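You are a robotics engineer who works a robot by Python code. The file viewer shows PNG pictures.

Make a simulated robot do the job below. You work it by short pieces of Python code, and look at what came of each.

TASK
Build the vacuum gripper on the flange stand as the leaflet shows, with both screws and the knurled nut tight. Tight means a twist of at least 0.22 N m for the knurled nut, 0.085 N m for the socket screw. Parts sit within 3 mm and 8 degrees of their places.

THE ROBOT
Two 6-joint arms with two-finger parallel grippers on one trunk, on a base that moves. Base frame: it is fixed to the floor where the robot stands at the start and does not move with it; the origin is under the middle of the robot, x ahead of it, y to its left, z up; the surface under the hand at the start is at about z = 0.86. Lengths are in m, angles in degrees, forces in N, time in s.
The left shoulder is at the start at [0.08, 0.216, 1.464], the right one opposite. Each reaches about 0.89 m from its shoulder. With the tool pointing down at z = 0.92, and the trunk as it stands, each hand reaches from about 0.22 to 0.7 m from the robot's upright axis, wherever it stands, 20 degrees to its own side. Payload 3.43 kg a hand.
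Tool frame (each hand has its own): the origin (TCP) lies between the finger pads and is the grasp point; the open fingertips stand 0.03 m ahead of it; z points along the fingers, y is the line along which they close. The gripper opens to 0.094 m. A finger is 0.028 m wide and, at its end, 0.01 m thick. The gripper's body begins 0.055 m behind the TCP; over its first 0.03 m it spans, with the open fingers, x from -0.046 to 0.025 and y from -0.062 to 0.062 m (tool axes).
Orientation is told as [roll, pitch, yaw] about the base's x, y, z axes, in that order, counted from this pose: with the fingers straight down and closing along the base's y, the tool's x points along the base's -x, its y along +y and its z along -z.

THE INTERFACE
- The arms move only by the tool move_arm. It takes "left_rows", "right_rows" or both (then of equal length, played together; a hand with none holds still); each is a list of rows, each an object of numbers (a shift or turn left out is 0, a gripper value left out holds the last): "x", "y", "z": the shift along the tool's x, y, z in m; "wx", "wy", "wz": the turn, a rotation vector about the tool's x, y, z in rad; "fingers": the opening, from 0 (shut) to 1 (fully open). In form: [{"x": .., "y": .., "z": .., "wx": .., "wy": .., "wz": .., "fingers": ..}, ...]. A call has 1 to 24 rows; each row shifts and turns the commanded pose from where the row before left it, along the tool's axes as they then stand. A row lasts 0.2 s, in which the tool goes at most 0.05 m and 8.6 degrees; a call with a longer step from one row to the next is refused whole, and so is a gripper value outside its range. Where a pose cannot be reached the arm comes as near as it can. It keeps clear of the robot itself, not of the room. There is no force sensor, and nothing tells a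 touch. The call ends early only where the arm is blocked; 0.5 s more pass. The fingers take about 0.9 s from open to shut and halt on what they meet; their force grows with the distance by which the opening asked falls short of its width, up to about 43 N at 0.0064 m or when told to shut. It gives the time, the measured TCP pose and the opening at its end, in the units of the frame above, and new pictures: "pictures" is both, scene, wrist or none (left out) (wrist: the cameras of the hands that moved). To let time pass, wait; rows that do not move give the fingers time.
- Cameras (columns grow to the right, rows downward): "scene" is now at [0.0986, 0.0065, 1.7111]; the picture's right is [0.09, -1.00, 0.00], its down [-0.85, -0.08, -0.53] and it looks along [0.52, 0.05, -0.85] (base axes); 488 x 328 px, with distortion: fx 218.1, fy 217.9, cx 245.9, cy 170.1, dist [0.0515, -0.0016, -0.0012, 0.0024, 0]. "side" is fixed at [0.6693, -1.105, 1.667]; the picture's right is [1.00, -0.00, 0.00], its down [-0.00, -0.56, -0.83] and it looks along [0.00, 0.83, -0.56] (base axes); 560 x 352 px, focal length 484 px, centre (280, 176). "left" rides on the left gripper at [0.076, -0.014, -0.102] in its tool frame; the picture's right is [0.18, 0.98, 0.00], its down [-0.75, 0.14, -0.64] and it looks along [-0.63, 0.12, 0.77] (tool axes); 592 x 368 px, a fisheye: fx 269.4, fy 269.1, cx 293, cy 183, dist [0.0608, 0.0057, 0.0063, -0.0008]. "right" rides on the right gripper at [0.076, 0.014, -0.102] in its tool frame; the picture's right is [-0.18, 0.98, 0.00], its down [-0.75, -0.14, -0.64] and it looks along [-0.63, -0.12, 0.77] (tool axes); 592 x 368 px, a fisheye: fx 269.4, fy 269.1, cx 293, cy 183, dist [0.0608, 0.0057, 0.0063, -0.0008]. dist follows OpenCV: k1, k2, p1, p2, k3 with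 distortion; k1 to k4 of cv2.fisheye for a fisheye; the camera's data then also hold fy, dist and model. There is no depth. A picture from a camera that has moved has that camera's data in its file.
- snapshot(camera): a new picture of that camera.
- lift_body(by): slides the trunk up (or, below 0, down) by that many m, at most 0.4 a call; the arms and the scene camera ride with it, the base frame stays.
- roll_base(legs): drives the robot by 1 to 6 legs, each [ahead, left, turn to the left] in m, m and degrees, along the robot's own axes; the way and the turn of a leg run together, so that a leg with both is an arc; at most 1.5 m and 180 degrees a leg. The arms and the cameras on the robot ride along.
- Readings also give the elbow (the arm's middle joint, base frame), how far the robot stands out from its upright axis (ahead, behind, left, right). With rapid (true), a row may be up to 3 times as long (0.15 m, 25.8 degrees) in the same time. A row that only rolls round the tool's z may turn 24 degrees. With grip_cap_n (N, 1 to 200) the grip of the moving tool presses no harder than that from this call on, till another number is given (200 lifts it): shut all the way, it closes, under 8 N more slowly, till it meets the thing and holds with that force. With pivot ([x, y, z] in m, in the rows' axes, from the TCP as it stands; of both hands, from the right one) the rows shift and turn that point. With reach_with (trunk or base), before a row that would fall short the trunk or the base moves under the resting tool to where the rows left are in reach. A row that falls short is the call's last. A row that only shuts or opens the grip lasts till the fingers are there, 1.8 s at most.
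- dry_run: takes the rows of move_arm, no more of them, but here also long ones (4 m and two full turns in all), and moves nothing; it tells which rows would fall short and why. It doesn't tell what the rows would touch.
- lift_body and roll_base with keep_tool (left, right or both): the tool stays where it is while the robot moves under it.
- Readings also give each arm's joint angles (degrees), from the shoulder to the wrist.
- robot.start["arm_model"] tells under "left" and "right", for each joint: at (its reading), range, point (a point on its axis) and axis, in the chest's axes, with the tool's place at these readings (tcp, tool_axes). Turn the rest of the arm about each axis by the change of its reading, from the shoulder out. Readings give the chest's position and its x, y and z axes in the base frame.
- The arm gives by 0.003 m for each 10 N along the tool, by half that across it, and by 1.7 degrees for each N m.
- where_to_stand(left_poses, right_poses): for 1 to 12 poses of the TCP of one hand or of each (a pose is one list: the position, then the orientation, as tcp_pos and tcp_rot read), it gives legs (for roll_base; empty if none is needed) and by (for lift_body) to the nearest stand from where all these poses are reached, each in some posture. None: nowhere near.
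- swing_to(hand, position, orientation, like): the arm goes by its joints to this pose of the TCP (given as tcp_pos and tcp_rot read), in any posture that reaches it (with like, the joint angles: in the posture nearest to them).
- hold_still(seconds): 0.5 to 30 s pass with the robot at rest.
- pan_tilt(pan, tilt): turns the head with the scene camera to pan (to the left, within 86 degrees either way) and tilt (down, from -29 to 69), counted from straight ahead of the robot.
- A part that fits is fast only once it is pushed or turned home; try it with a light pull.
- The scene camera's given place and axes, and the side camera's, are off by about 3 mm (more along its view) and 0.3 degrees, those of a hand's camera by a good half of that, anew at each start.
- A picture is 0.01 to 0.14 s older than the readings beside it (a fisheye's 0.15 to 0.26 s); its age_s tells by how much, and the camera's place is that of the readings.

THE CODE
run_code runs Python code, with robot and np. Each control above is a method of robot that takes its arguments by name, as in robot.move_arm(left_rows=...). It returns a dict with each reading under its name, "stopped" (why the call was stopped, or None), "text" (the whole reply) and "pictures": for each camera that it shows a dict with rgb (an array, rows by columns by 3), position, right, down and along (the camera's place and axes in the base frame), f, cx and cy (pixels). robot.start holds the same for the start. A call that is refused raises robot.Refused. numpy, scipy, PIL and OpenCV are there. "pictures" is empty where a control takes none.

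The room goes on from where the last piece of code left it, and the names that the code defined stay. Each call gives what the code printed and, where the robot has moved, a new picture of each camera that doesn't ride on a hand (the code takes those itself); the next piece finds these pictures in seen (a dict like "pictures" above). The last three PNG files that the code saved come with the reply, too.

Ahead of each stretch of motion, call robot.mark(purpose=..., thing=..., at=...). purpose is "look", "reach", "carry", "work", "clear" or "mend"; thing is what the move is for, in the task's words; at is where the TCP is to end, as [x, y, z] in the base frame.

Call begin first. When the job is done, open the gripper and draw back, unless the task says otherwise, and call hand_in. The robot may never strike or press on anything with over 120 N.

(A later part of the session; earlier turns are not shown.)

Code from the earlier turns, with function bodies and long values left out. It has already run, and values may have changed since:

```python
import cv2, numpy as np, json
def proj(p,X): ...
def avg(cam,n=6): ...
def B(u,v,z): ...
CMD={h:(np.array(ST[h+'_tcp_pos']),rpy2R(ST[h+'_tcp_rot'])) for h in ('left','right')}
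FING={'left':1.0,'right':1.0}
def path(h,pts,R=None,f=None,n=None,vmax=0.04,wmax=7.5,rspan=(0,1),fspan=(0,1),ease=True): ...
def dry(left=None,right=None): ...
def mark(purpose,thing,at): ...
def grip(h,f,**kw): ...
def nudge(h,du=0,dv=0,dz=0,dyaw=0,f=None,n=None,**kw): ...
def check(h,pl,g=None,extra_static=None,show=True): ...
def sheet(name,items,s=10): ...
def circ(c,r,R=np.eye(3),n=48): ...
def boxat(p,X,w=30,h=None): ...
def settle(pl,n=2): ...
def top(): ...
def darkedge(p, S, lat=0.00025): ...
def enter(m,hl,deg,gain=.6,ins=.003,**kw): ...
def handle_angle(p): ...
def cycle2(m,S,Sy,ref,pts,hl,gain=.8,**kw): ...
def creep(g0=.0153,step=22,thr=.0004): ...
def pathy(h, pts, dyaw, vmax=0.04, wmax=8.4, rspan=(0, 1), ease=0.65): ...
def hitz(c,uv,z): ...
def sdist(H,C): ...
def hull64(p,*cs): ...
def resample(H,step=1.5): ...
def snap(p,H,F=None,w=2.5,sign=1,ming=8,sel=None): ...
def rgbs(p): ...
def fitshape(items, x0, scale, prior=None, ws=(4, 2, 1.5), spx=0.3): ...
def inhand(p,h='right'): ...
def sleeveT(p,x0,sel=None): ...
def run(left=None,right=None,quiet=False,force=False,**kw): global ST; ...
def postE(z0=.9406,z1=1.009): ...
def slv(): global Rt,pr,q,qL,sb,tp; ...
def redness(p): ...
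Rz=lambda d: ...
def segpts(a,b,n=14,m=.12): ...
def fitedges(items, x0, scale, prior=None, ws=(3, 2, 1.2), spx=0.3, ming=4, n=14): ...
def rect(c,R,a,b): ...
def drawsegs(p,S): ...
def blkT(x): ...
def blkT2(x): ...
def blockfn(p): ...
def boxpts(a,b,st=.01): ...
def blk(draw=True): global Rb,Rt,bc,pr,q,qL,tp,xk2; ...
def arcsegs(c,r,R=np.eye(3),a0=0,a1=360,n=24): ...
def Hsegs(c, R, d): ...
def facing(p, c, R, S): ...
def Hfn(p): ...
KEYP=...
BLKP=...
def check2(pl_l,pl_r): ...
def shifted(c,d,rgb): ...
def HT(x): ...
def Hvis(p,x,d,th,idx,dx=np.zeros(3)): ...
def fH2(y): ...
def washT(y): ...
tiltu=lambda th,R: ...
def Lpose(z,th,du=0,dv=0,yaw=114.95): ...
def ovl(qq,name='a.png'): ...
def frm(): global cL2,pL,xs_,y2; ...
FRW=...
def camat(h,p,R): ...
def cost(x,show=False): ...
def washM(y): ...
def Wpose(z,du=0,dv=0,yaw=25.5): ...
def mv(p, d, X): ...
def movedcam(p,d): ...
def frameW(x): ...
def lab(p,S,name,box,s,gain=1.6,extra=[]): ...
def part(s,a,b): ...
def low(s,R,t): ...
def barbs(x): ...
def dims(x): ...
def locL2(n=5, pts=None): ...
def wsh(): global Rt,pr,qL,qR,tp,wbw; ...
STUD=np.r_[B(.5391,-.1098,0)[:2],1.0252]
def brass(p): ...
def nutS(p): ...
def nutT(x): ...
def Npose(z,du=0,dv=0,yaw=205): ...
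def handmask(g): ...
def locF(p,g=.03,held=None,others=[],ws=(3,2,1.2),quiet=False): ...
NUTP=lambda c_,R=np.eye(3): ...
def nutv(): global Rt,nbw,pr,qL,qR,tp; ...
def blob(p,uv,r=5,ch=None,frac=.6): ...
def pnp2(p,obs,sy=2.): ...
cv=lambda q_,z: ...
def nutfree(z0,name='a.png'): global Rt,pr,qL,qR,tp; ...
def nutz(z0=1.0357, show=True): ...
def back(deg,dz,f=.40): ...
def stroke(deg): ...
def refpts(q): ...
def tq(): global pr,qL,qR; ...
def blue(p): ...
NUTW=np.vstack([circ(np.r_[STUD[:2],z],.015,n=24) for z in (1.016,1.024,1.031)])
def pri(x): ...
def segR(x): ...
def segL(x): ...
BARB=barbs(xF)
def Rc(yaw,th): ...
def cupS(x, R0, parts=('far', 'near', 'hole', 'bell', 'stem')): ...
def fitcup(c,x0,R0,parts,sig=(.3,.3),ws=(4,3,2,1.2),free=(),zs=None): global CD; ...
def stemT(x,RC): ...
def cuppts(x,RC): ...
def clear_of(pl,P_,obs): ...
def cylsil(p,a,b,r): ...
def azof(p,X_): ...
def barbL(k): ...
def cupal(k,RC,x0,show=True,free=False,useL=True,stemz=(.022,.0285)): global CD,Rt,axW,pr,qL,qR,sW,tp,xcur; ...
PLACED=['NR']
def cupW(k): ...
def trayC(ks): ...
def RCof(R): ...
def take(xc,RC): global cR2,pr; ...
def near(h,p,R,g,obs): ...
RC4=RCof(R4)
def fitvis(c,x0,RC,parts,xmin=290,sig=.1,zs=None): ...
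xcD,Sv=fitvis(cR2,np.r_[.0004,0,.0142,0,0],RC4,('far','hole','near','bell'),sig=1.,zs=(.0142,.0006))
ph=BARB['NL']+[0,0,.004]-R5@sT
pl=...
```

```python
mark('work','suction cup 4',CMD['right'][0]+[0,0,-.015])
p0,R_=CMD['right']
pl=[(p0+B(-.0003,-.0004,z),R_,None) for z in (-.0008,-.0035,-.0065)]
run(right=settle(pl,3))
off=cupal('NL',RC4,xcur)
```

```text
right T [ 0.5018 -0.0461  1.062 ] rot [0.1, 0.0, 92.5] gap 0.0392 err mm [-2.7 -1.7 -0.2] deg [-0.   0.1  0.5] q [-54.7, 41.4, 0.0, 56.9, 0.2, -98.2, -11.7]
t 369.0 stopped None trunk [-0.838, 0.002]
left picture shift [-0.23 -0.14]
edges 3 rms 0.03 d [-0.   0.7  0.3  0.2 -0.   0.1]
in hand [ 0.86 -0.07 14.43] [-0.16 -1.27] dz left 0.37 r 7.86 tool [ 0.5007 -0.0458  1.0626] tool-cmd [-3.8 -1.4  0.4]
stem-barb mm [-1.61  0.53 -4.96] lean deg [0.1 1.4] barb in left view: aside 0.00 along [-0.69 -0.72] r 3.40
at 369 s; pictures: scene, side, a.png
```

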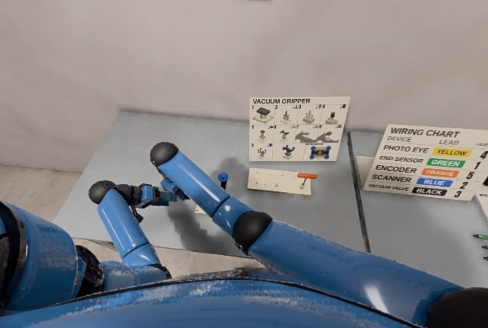

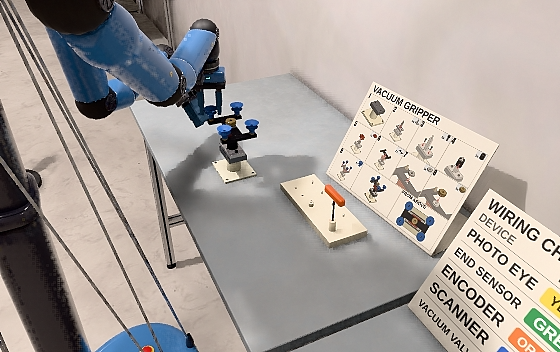

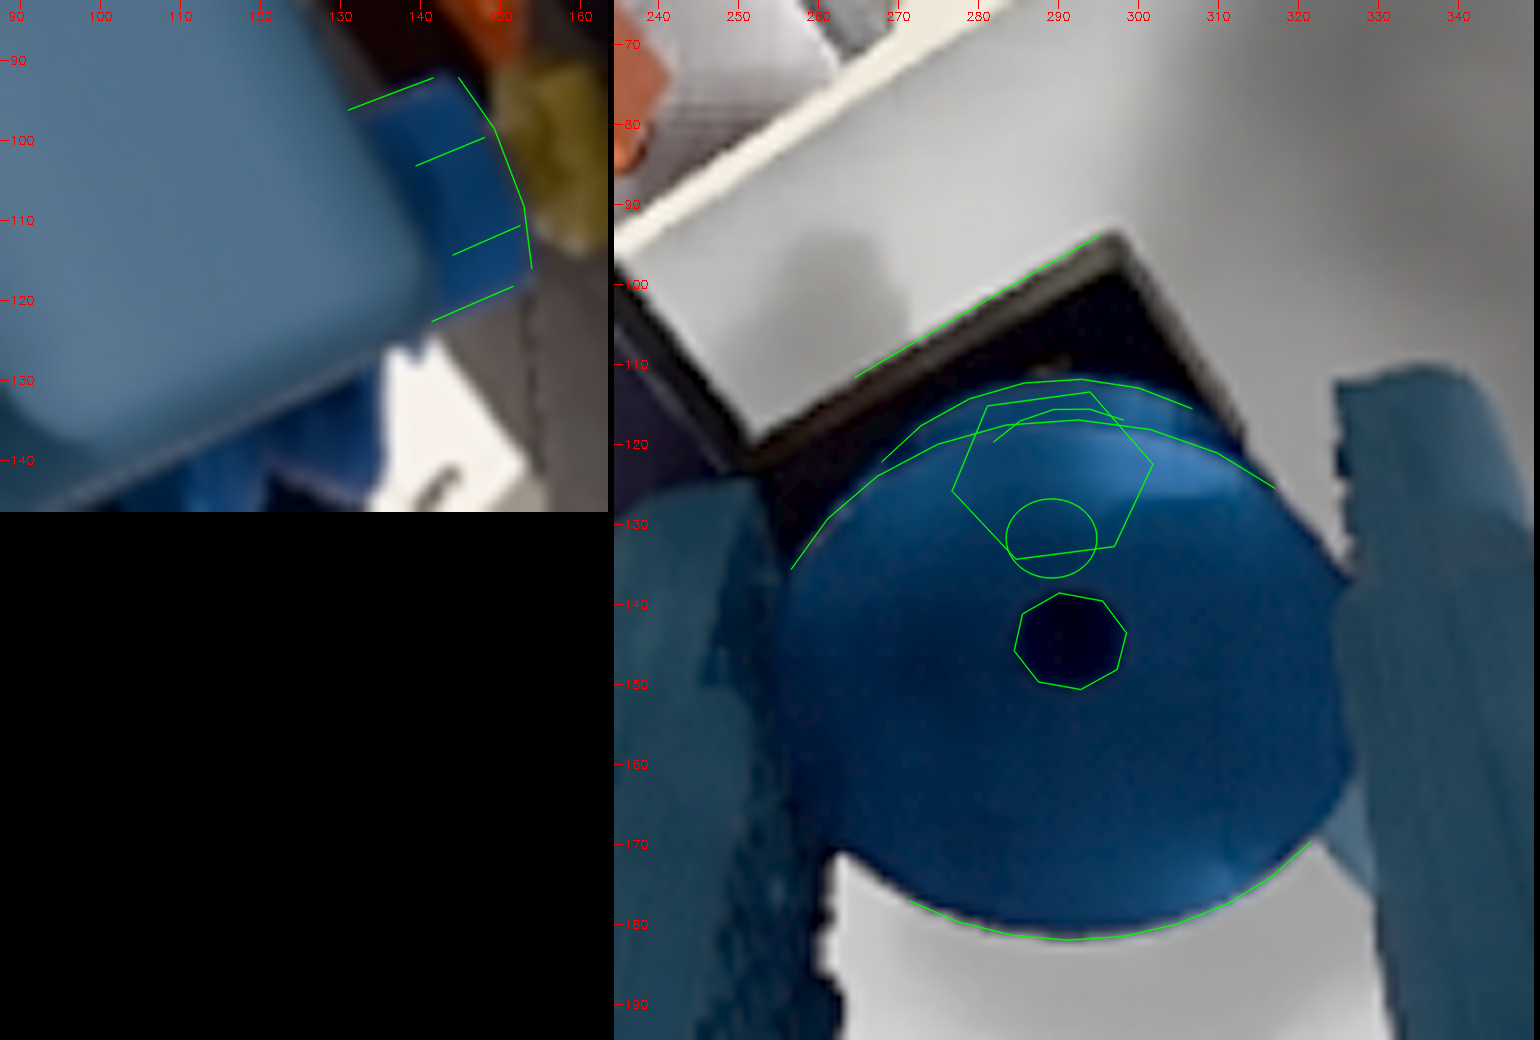

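```python
run(right=settle(nudge('right',dz=-.0095,n=3),3))
off=cupal('NL',RC4,xcur)
```

```text
right T [ 0.5012 -0.0454  1.0579] rot [0.0, -0.1, 92.5] gap 0.0392 err mm [-3.4 -1.   5.2] deg [0.1 0.  0.5] q [-54.7, 41.5, 0.0, 55.7, 0.2, -97.0, -11.7]
t 370.3 stopped None trunk [-0.838, 0.002]
left picture shift [0.29 0.7 ]
edges 3 rms 0.05 d [-0.2  0.2  0.   0.1  0.1 -0.1]
in hand [ 0.87 -0.03 14.38] [ 0.02 -0.73] dz left -0.10 r 8.16 tool [ 0.5015 -0.0455  1.0581] tool-cmd [-3.1 -1.1  5.4]
stem-barb mm [-0.7   0.51 -9.84] lean deg [0.3 0.9] barb in left view: aside -0.66 along [-0.69 -0.72] r 3.40
at 370 s; pictures: scene, side, a.png
```

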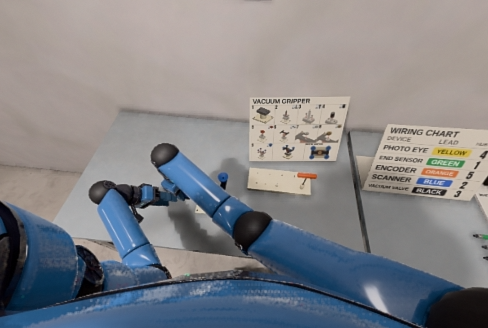

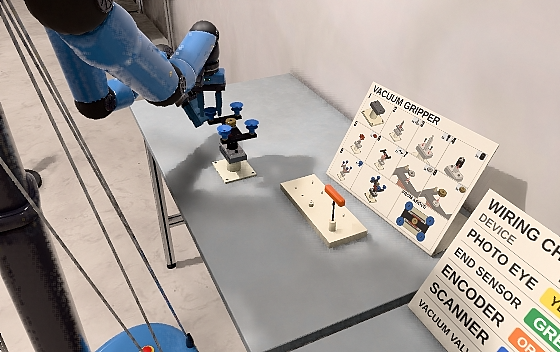

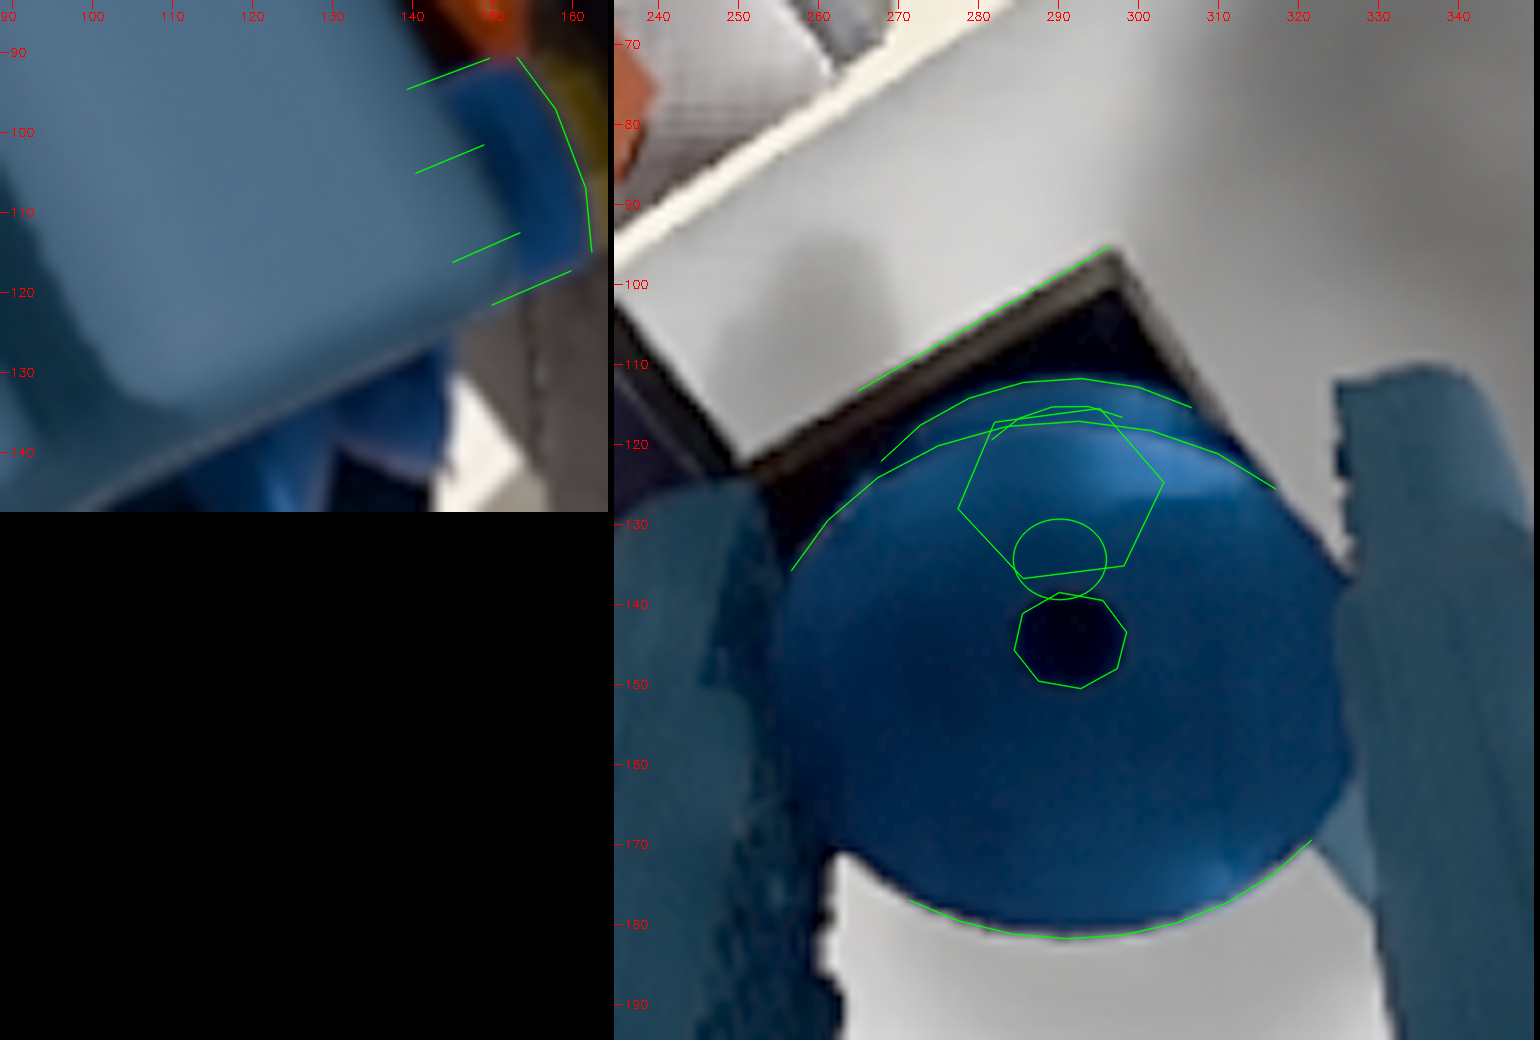

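```python
run(right=settle(nudge('right',dz=.0072,n=2),3))
off=cupal('NL',RC4,xcur)
```

```text
right T [ 0.5015 -0.0453  1.0581] rot [0.3, 0.1, 92.5] gap 0.0392 err mm [-3.  -0.9 -1.8] deg [-0.1  0.3  0.5] q [-54.7, 41.5, 0.0, 55.7, 0.3, -97.4, -11.6]
t 371.4 stopped None trunk [-0.838, 0.002]
edges 3 rms 0.04 d [ 0.3  0.2  0.2  0.1 -0.1  0. ]
in hand [ 1.05  0.   13.98] [-0.01 -0.56] dz left -0.78 r 7.94 tool [ 0.5017 -0.0457  1.0584] tool-cmd [-2.8 -1.2 -1.5]
stem-barb mm [-0.81  0.01 -9.81] lean deg [-0.1  0.5] barb in left view: aside -1.20 along [-0.69 -0.72] r 3.40
at 371 s; pictures: scene, side, a.png
```

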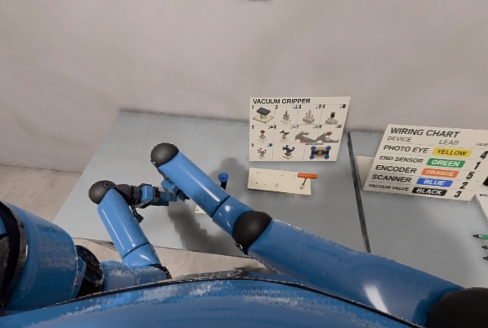

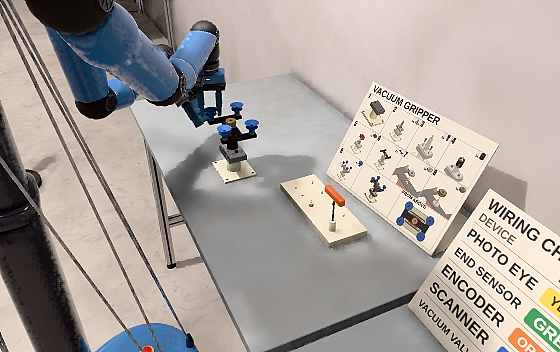

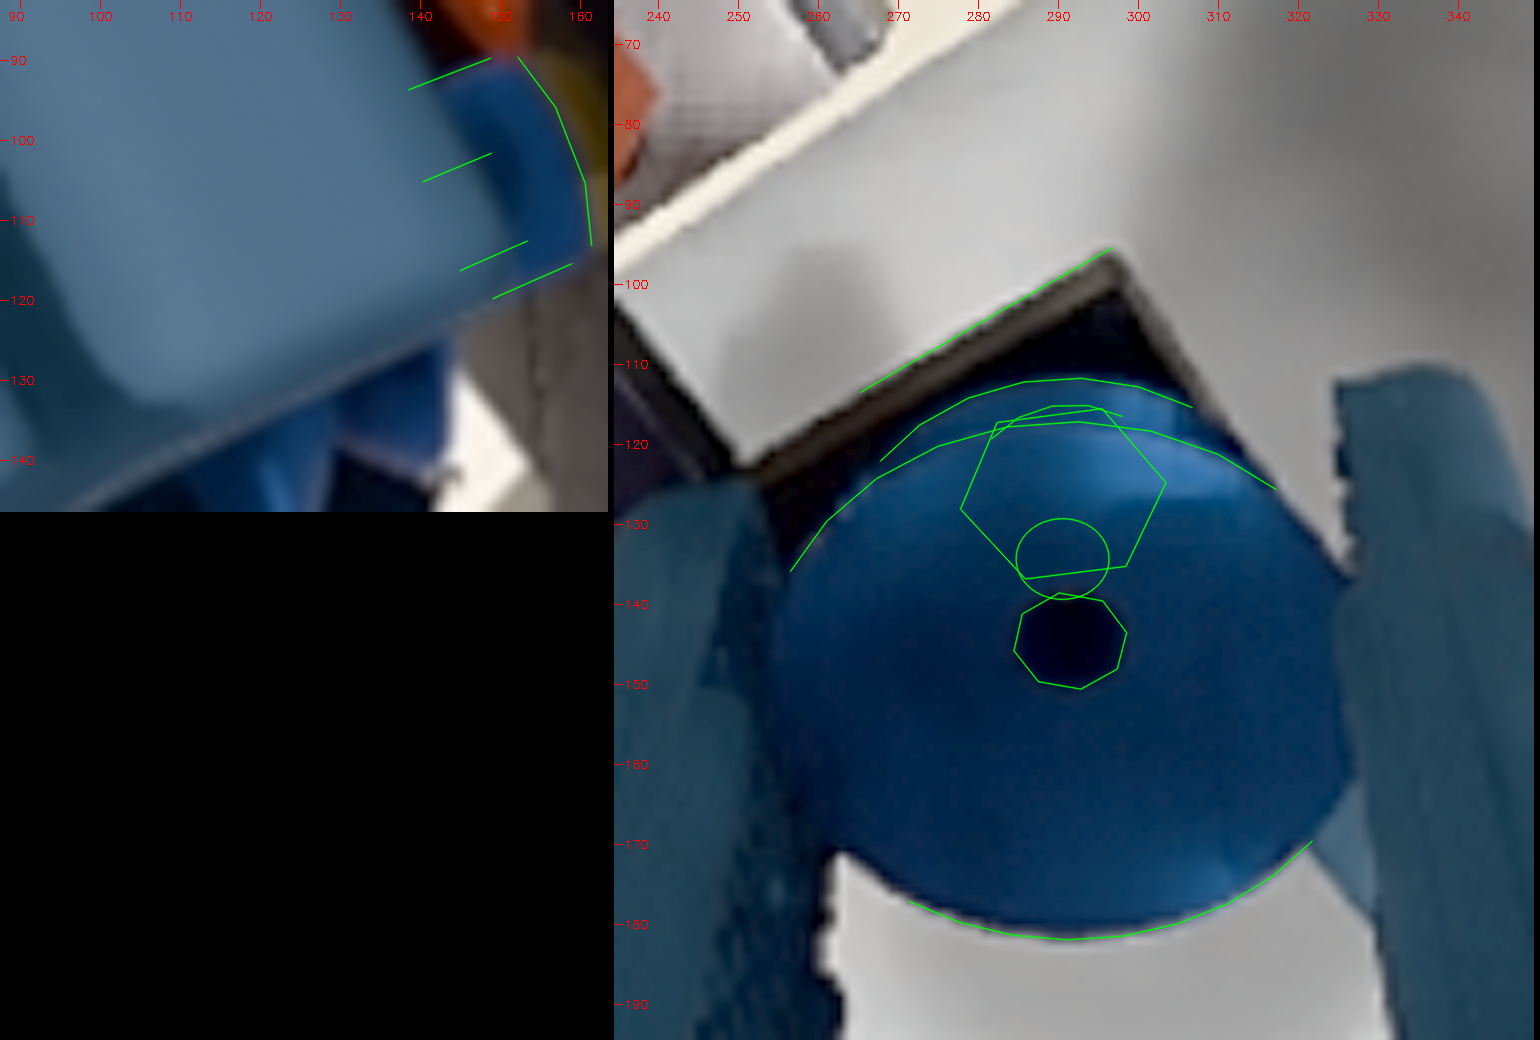

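```python
PLACED.append('NL')
OBS=[BLKP,KEYP,NUTW]+[cupW(k) for k in PLACED]
p0=CMD['right'][0]; pe=B(.635,-.33,1.09)
FING0=dict(FING); FING['right']=.59
plR=path('right',[p0+[0,0,.014],p0+B(.002,-.002,.032),B(.535,-.095,1.102),B(.595,-.21,1.102),pe],Rc(105,3),f=1.0,rspan=(.2,1),fspan=(.3,.9),vmax=.04)
o=check('right',plR,extra_static=OBS)
pL,RL=CMD['left']; peL=pL+B(-.015,.085,.03)
plL=path('left',[pL+B(-.002,.03,.004),peL],RL,f=1.0,fspan=(.45,1),n=len(plR)-4)
FING['left']=FING0['left']
oL=check('left',plL,extra_static=OBS+[FRW])
FING.update(FING0)
print(dry(left=plL) if 'dry' in globals() and False else '')
ok=o[3:,5].min()>.009 and o[:,6].max()<114 and o[:,7].max()<.68 and o[:,4].min()>.015 and oL[:,6].max()<114 and oL[:,6].min()>0 and oL[:,7].max()<.68 and np.all(np.diff(oL[:,5])>-.003)
print(ok)
```

```text
[[  0.505  -0.044   1.074  92.      0.03    0.006 100.166   0.63 ]
 [  0.508  -0.048   1.093  92.      0.034   0.02  103.447   0.622]
 [  0.521  -0.071   1.1    92.      0.06    0.026 106.234   0.61 ]
 [  0.54   -0.103   1.102  93.384   0.097   0.029 108.453   0.596]
 [  0.557  -0.135   1.102  95.092   0.124   0.029 109.84    0.584]
 [  0.575  -0.169   1.102  96.873   0.154   0.029 110.966   0.574]
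 [  0.592  -0.203   1.102  98.655   0.186   0.029 111.913   0.564]
 [  0.606  -0.236   1.101 100.363   0.218   0.033 112.619   0.556]
 [  0.617  -0.267   1.098 101.926   0.248   0.053 112.885   0.55 ]
 [  0.625  -0.294   1.095 103.268   0.274   0.076 112.895   0.546]
 [  0.631  -0.316   1.092 104.318   0.295   0.096 112.807   0.543]
 [  0.635  -0.33    1.09  105.      0.309   0.11  112.721   0.542]]
[[  0.485   0.044   0.991  43.5     0.029   0.03  107.522   0.512]
 [  0.484   0.055   0.993  43.5     0.037   0.04  108.346   0.517]
 [  0.483   0.068   0.995  43.5     0.045   0.053 109.431   0.521]
 [  0.481   0.082   0.999  43.5     0.053   0.065 110.747   0.525]
 [  0.478   0.095   1.005  43.5     0.055   0.071 112.249   0.528]
 [  0.475   0.107   1.011  43.5     0.058   0.076 113.758   0.53 ]
 [  0.472   0.117   1.017  43.5     0.062   0.079 115.05    0.53 ]
 [  0.47    0.122   1.021  43.5     0.065   0.081 115.876   0.53 ]]

False
at 371 s; pictures: none, as the robot has not moved
```

```python
FING['right']=.59
peL=pL+B(.012,.10,.008)
plL=path('left',[pL+B(0,.03,.002),peL],RL,f=1.0,fspan=(.45,1),n=len(plR)-3)
oL=check('left',plL,extra_static=OBS+[FRW])
FING.update(FING0)
ok=oL[:,6].max()<113.5 and oL[:,6].min()>0 and oL[:,7].max()<.68 and np.all(np.diff(oL[:,5])>-.003) and o[:,6].max()<114
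print(ok)
if ok:
    mark('clear','suction cup 4',pe)
    grip('right',.59)
    run(left=plL,right=settle(plR,3))
    pr=avg('right',6); pl_=avg('left',6)
    from PIL import Image
    Image.fromarray(np.clip(pr['rgb'],0,255).astype(np.uint8)).resize((1480,920),Image.BICUBIC).save('a.png')
    Image.fromarray(np.clip(pl_['rgb'],0,255).astype(np.uint8)).resize((1480,920),Image.BICUBIC).save('b.png')
```

```text
[[  0.485   0.043   0.991  43.5     0.029   0.029 107.494   0.512]
 [  0.484   0.053   0.992  43.5     0.036   0.039 108.154   0.516]
 [  0.485   0.066   0.993  43.5     0.045   0.051 108.86    0.523]
 [  0.486   0.08    0.994  43.5     0.055   0.065 109.483   0.53 ]
 [  0.488   0.095   0.995  43.5     0.065   0.075 109.993   0.539]
 [  0.49    0.109   0.996  43.5     0.071   0.082 110.335   0.547]
 [  0.493   0.121   0.997  43.5     0.078   0.088 110.504   0.555]
 [  0.495   0.131   0.998  43.5     0.084   0.094 110.54    0.562]
 [  0.497   0.137   0.999  43.5     0.088   0.097 110.516   0.566]]
True
right T [ 0.5025 -0.0456  1.06  ] rot [0.3, 0.1, 92.5] gap 0.0551 err mm [-2.  -1.2  0.1] deg [-0.1  0.3  0.5] q [-54.7, 41.6, 0.0, 56.0, 0.3, -97.7, -11.6]
t 373.0 stopped None trunk [-0.838, 0.002]
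left T [0.4963 0.1369 0.9999] rot [-39.5, -6.8, 43.5] gap 0.0942 err mm [-0.7 -0.1  0.9] deg [-0.1  0.2  0. ] q [51.5, 14.7, 0.0, 80.6, 38.1, -110.4, -27.8]
right T [ 0.6347 -0.3291  1.0882] rot [0.2, -3.0, 105.3] gap 0.0938 err mm [-0.3  0.9 -1.8] deg [-0.1  0.2  0.3] q [-21.5, 26.7, 0.0, 87.1, 2.8, -112.3, -56.5]
t 376.2 stopped None trunk [-0.838, 0.002]
at 376 s; pictures: scene, side, a.png, b.png
```

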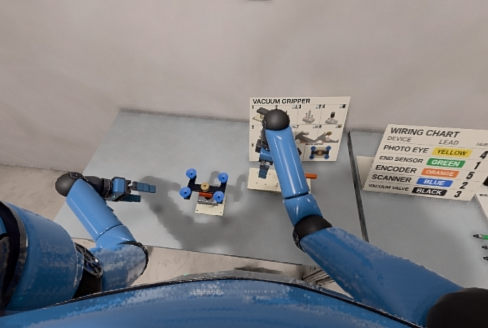

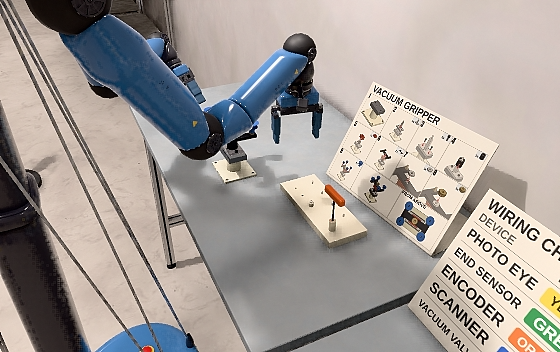

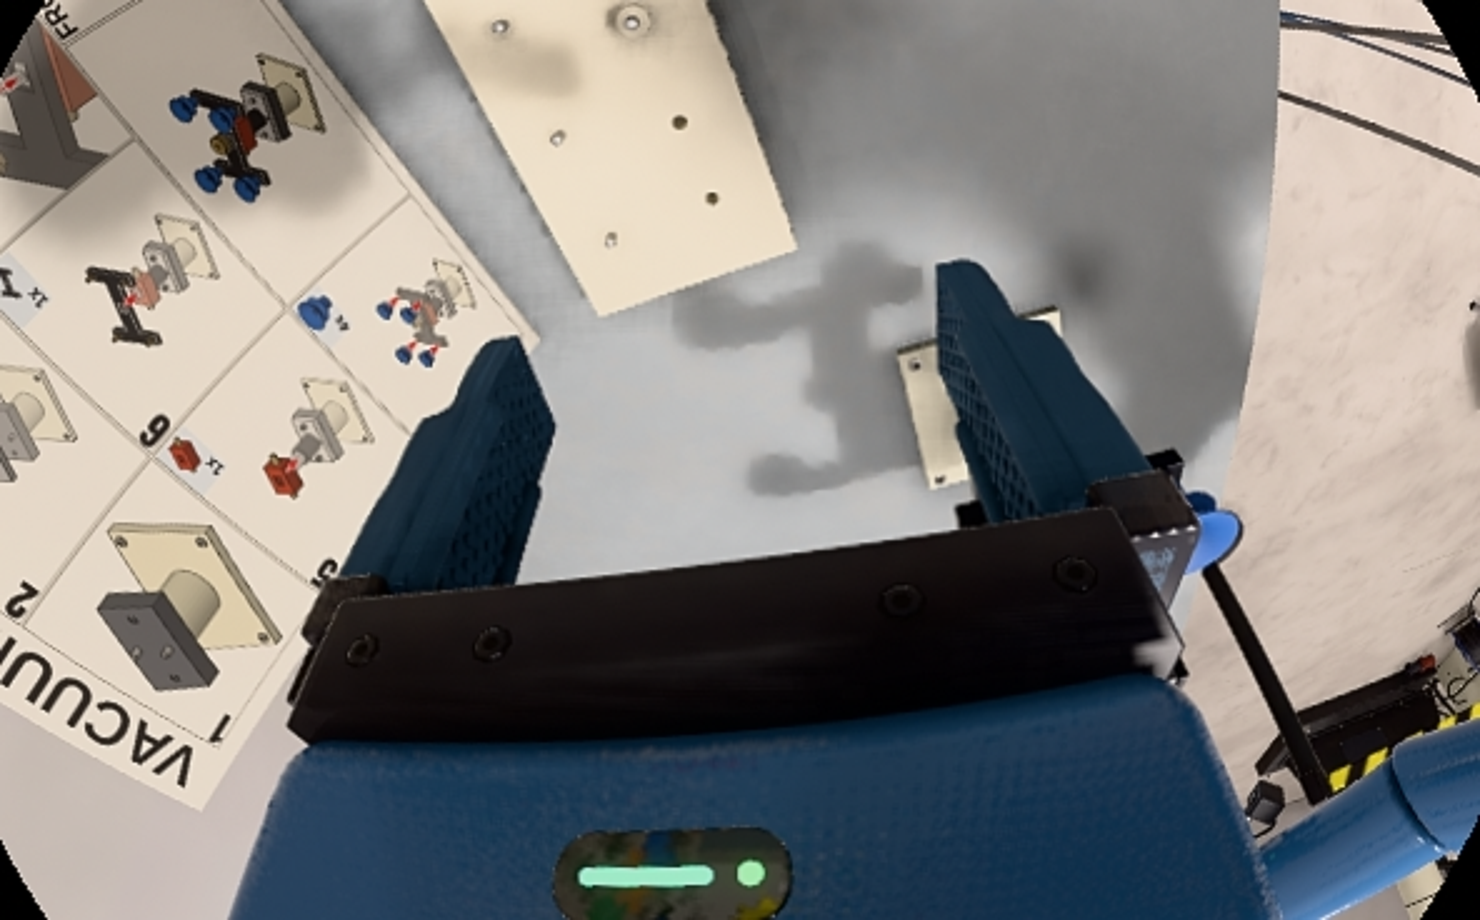

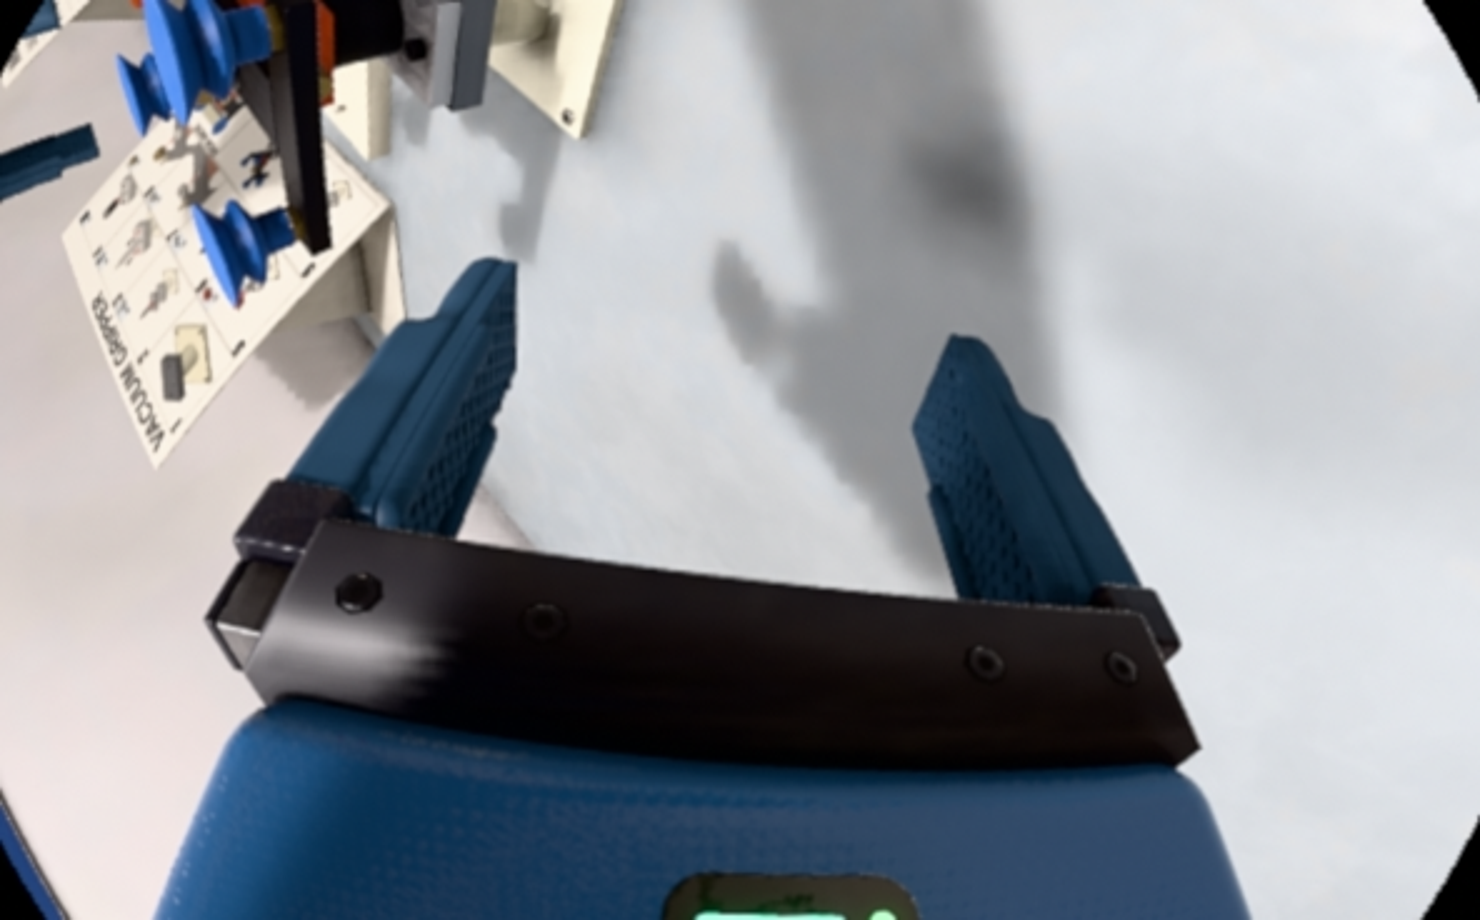

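```python
ps=avg('scene',8); pd=avg('side',8); pl_=avg('left',6)
rims=lambda p:[proj(p,circ(BARB[k]+[0,0,.019],.02,n=24)) for k in PLACED]
c0=np.r_[STUD[:2],1.0]
sheet('a.png',[(ps,boxat(ps,c0,36,34),[],1.0),(ps,boxat(ps,c0,36,34),rims(ps),1.0)],10)
sheet('b.png',[(pl_,np.array([35,0,215,135]),[],1.3)],7)
sheet('c.png',[(pd,np.array([270,80,510,265]),[],1.0)],5)
```

```text
at 376 s; pictures: a.png, b.png, c.png
```

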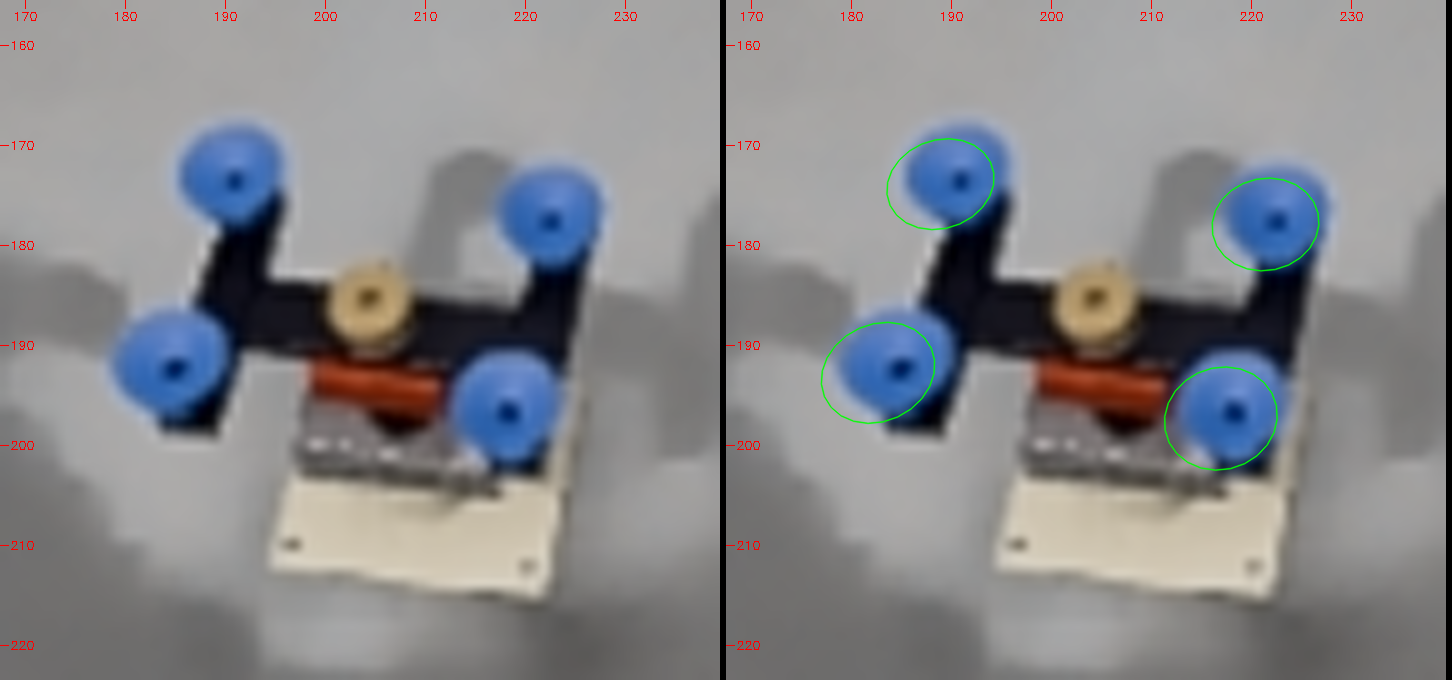

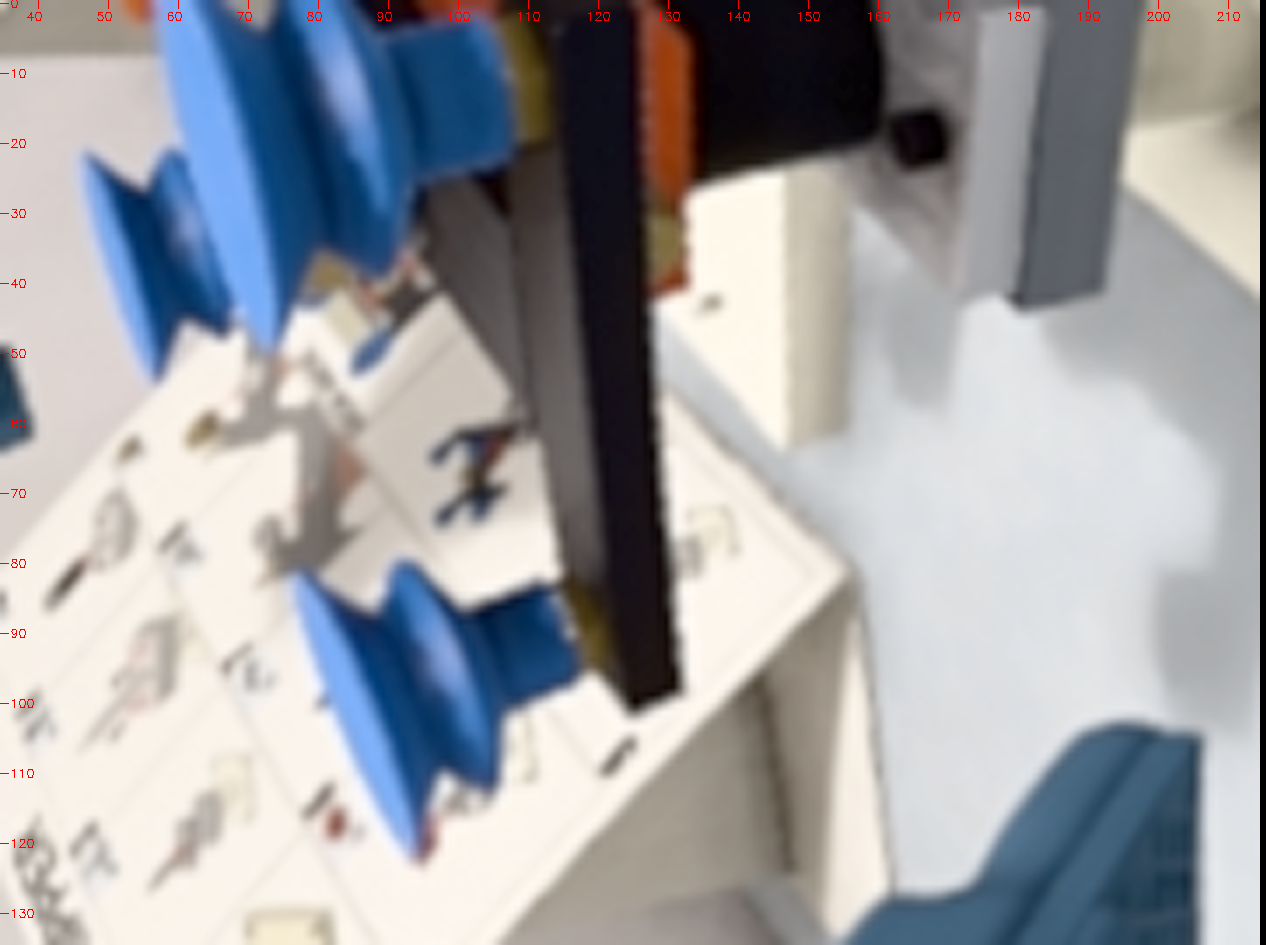

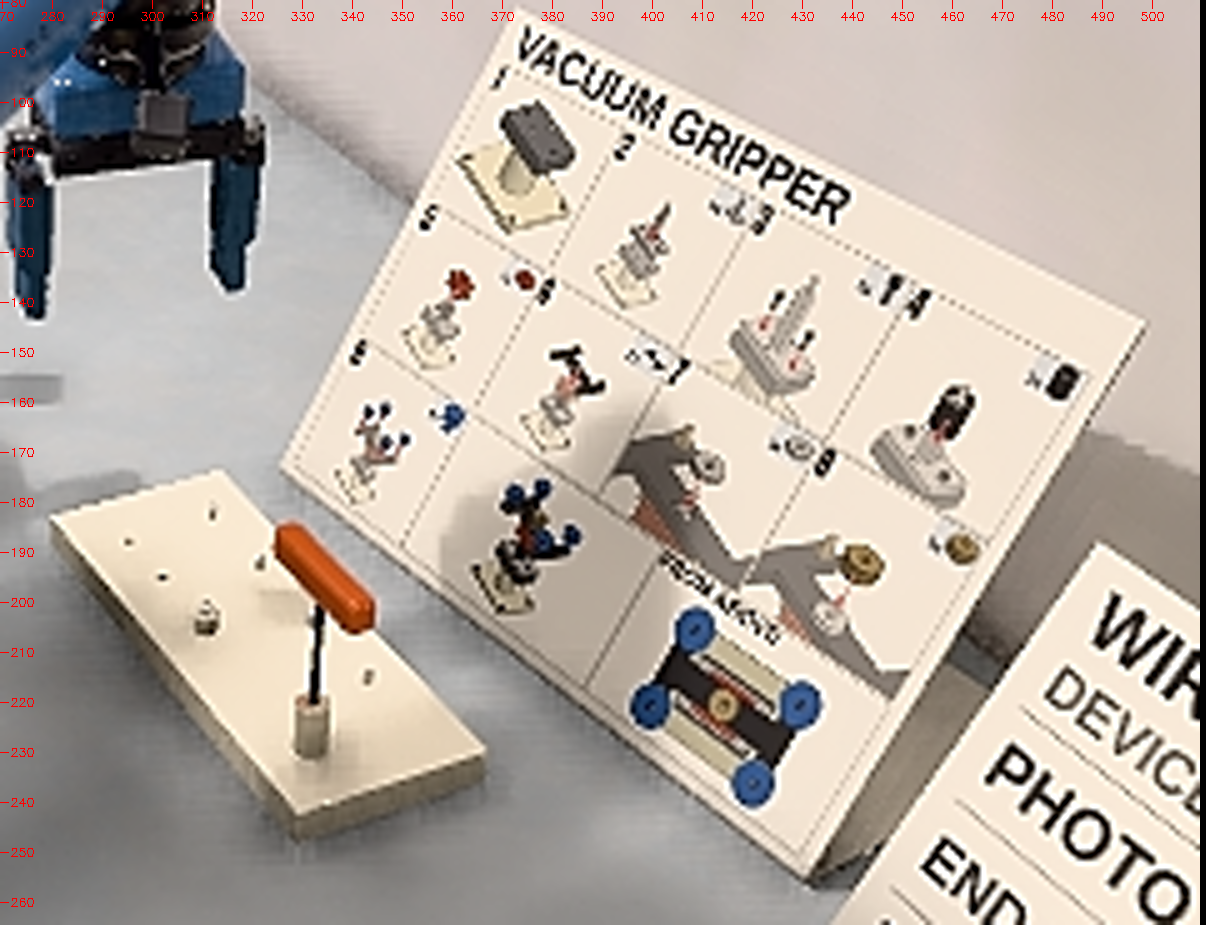

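Request:
hand_in()

```text
Handed in.
```

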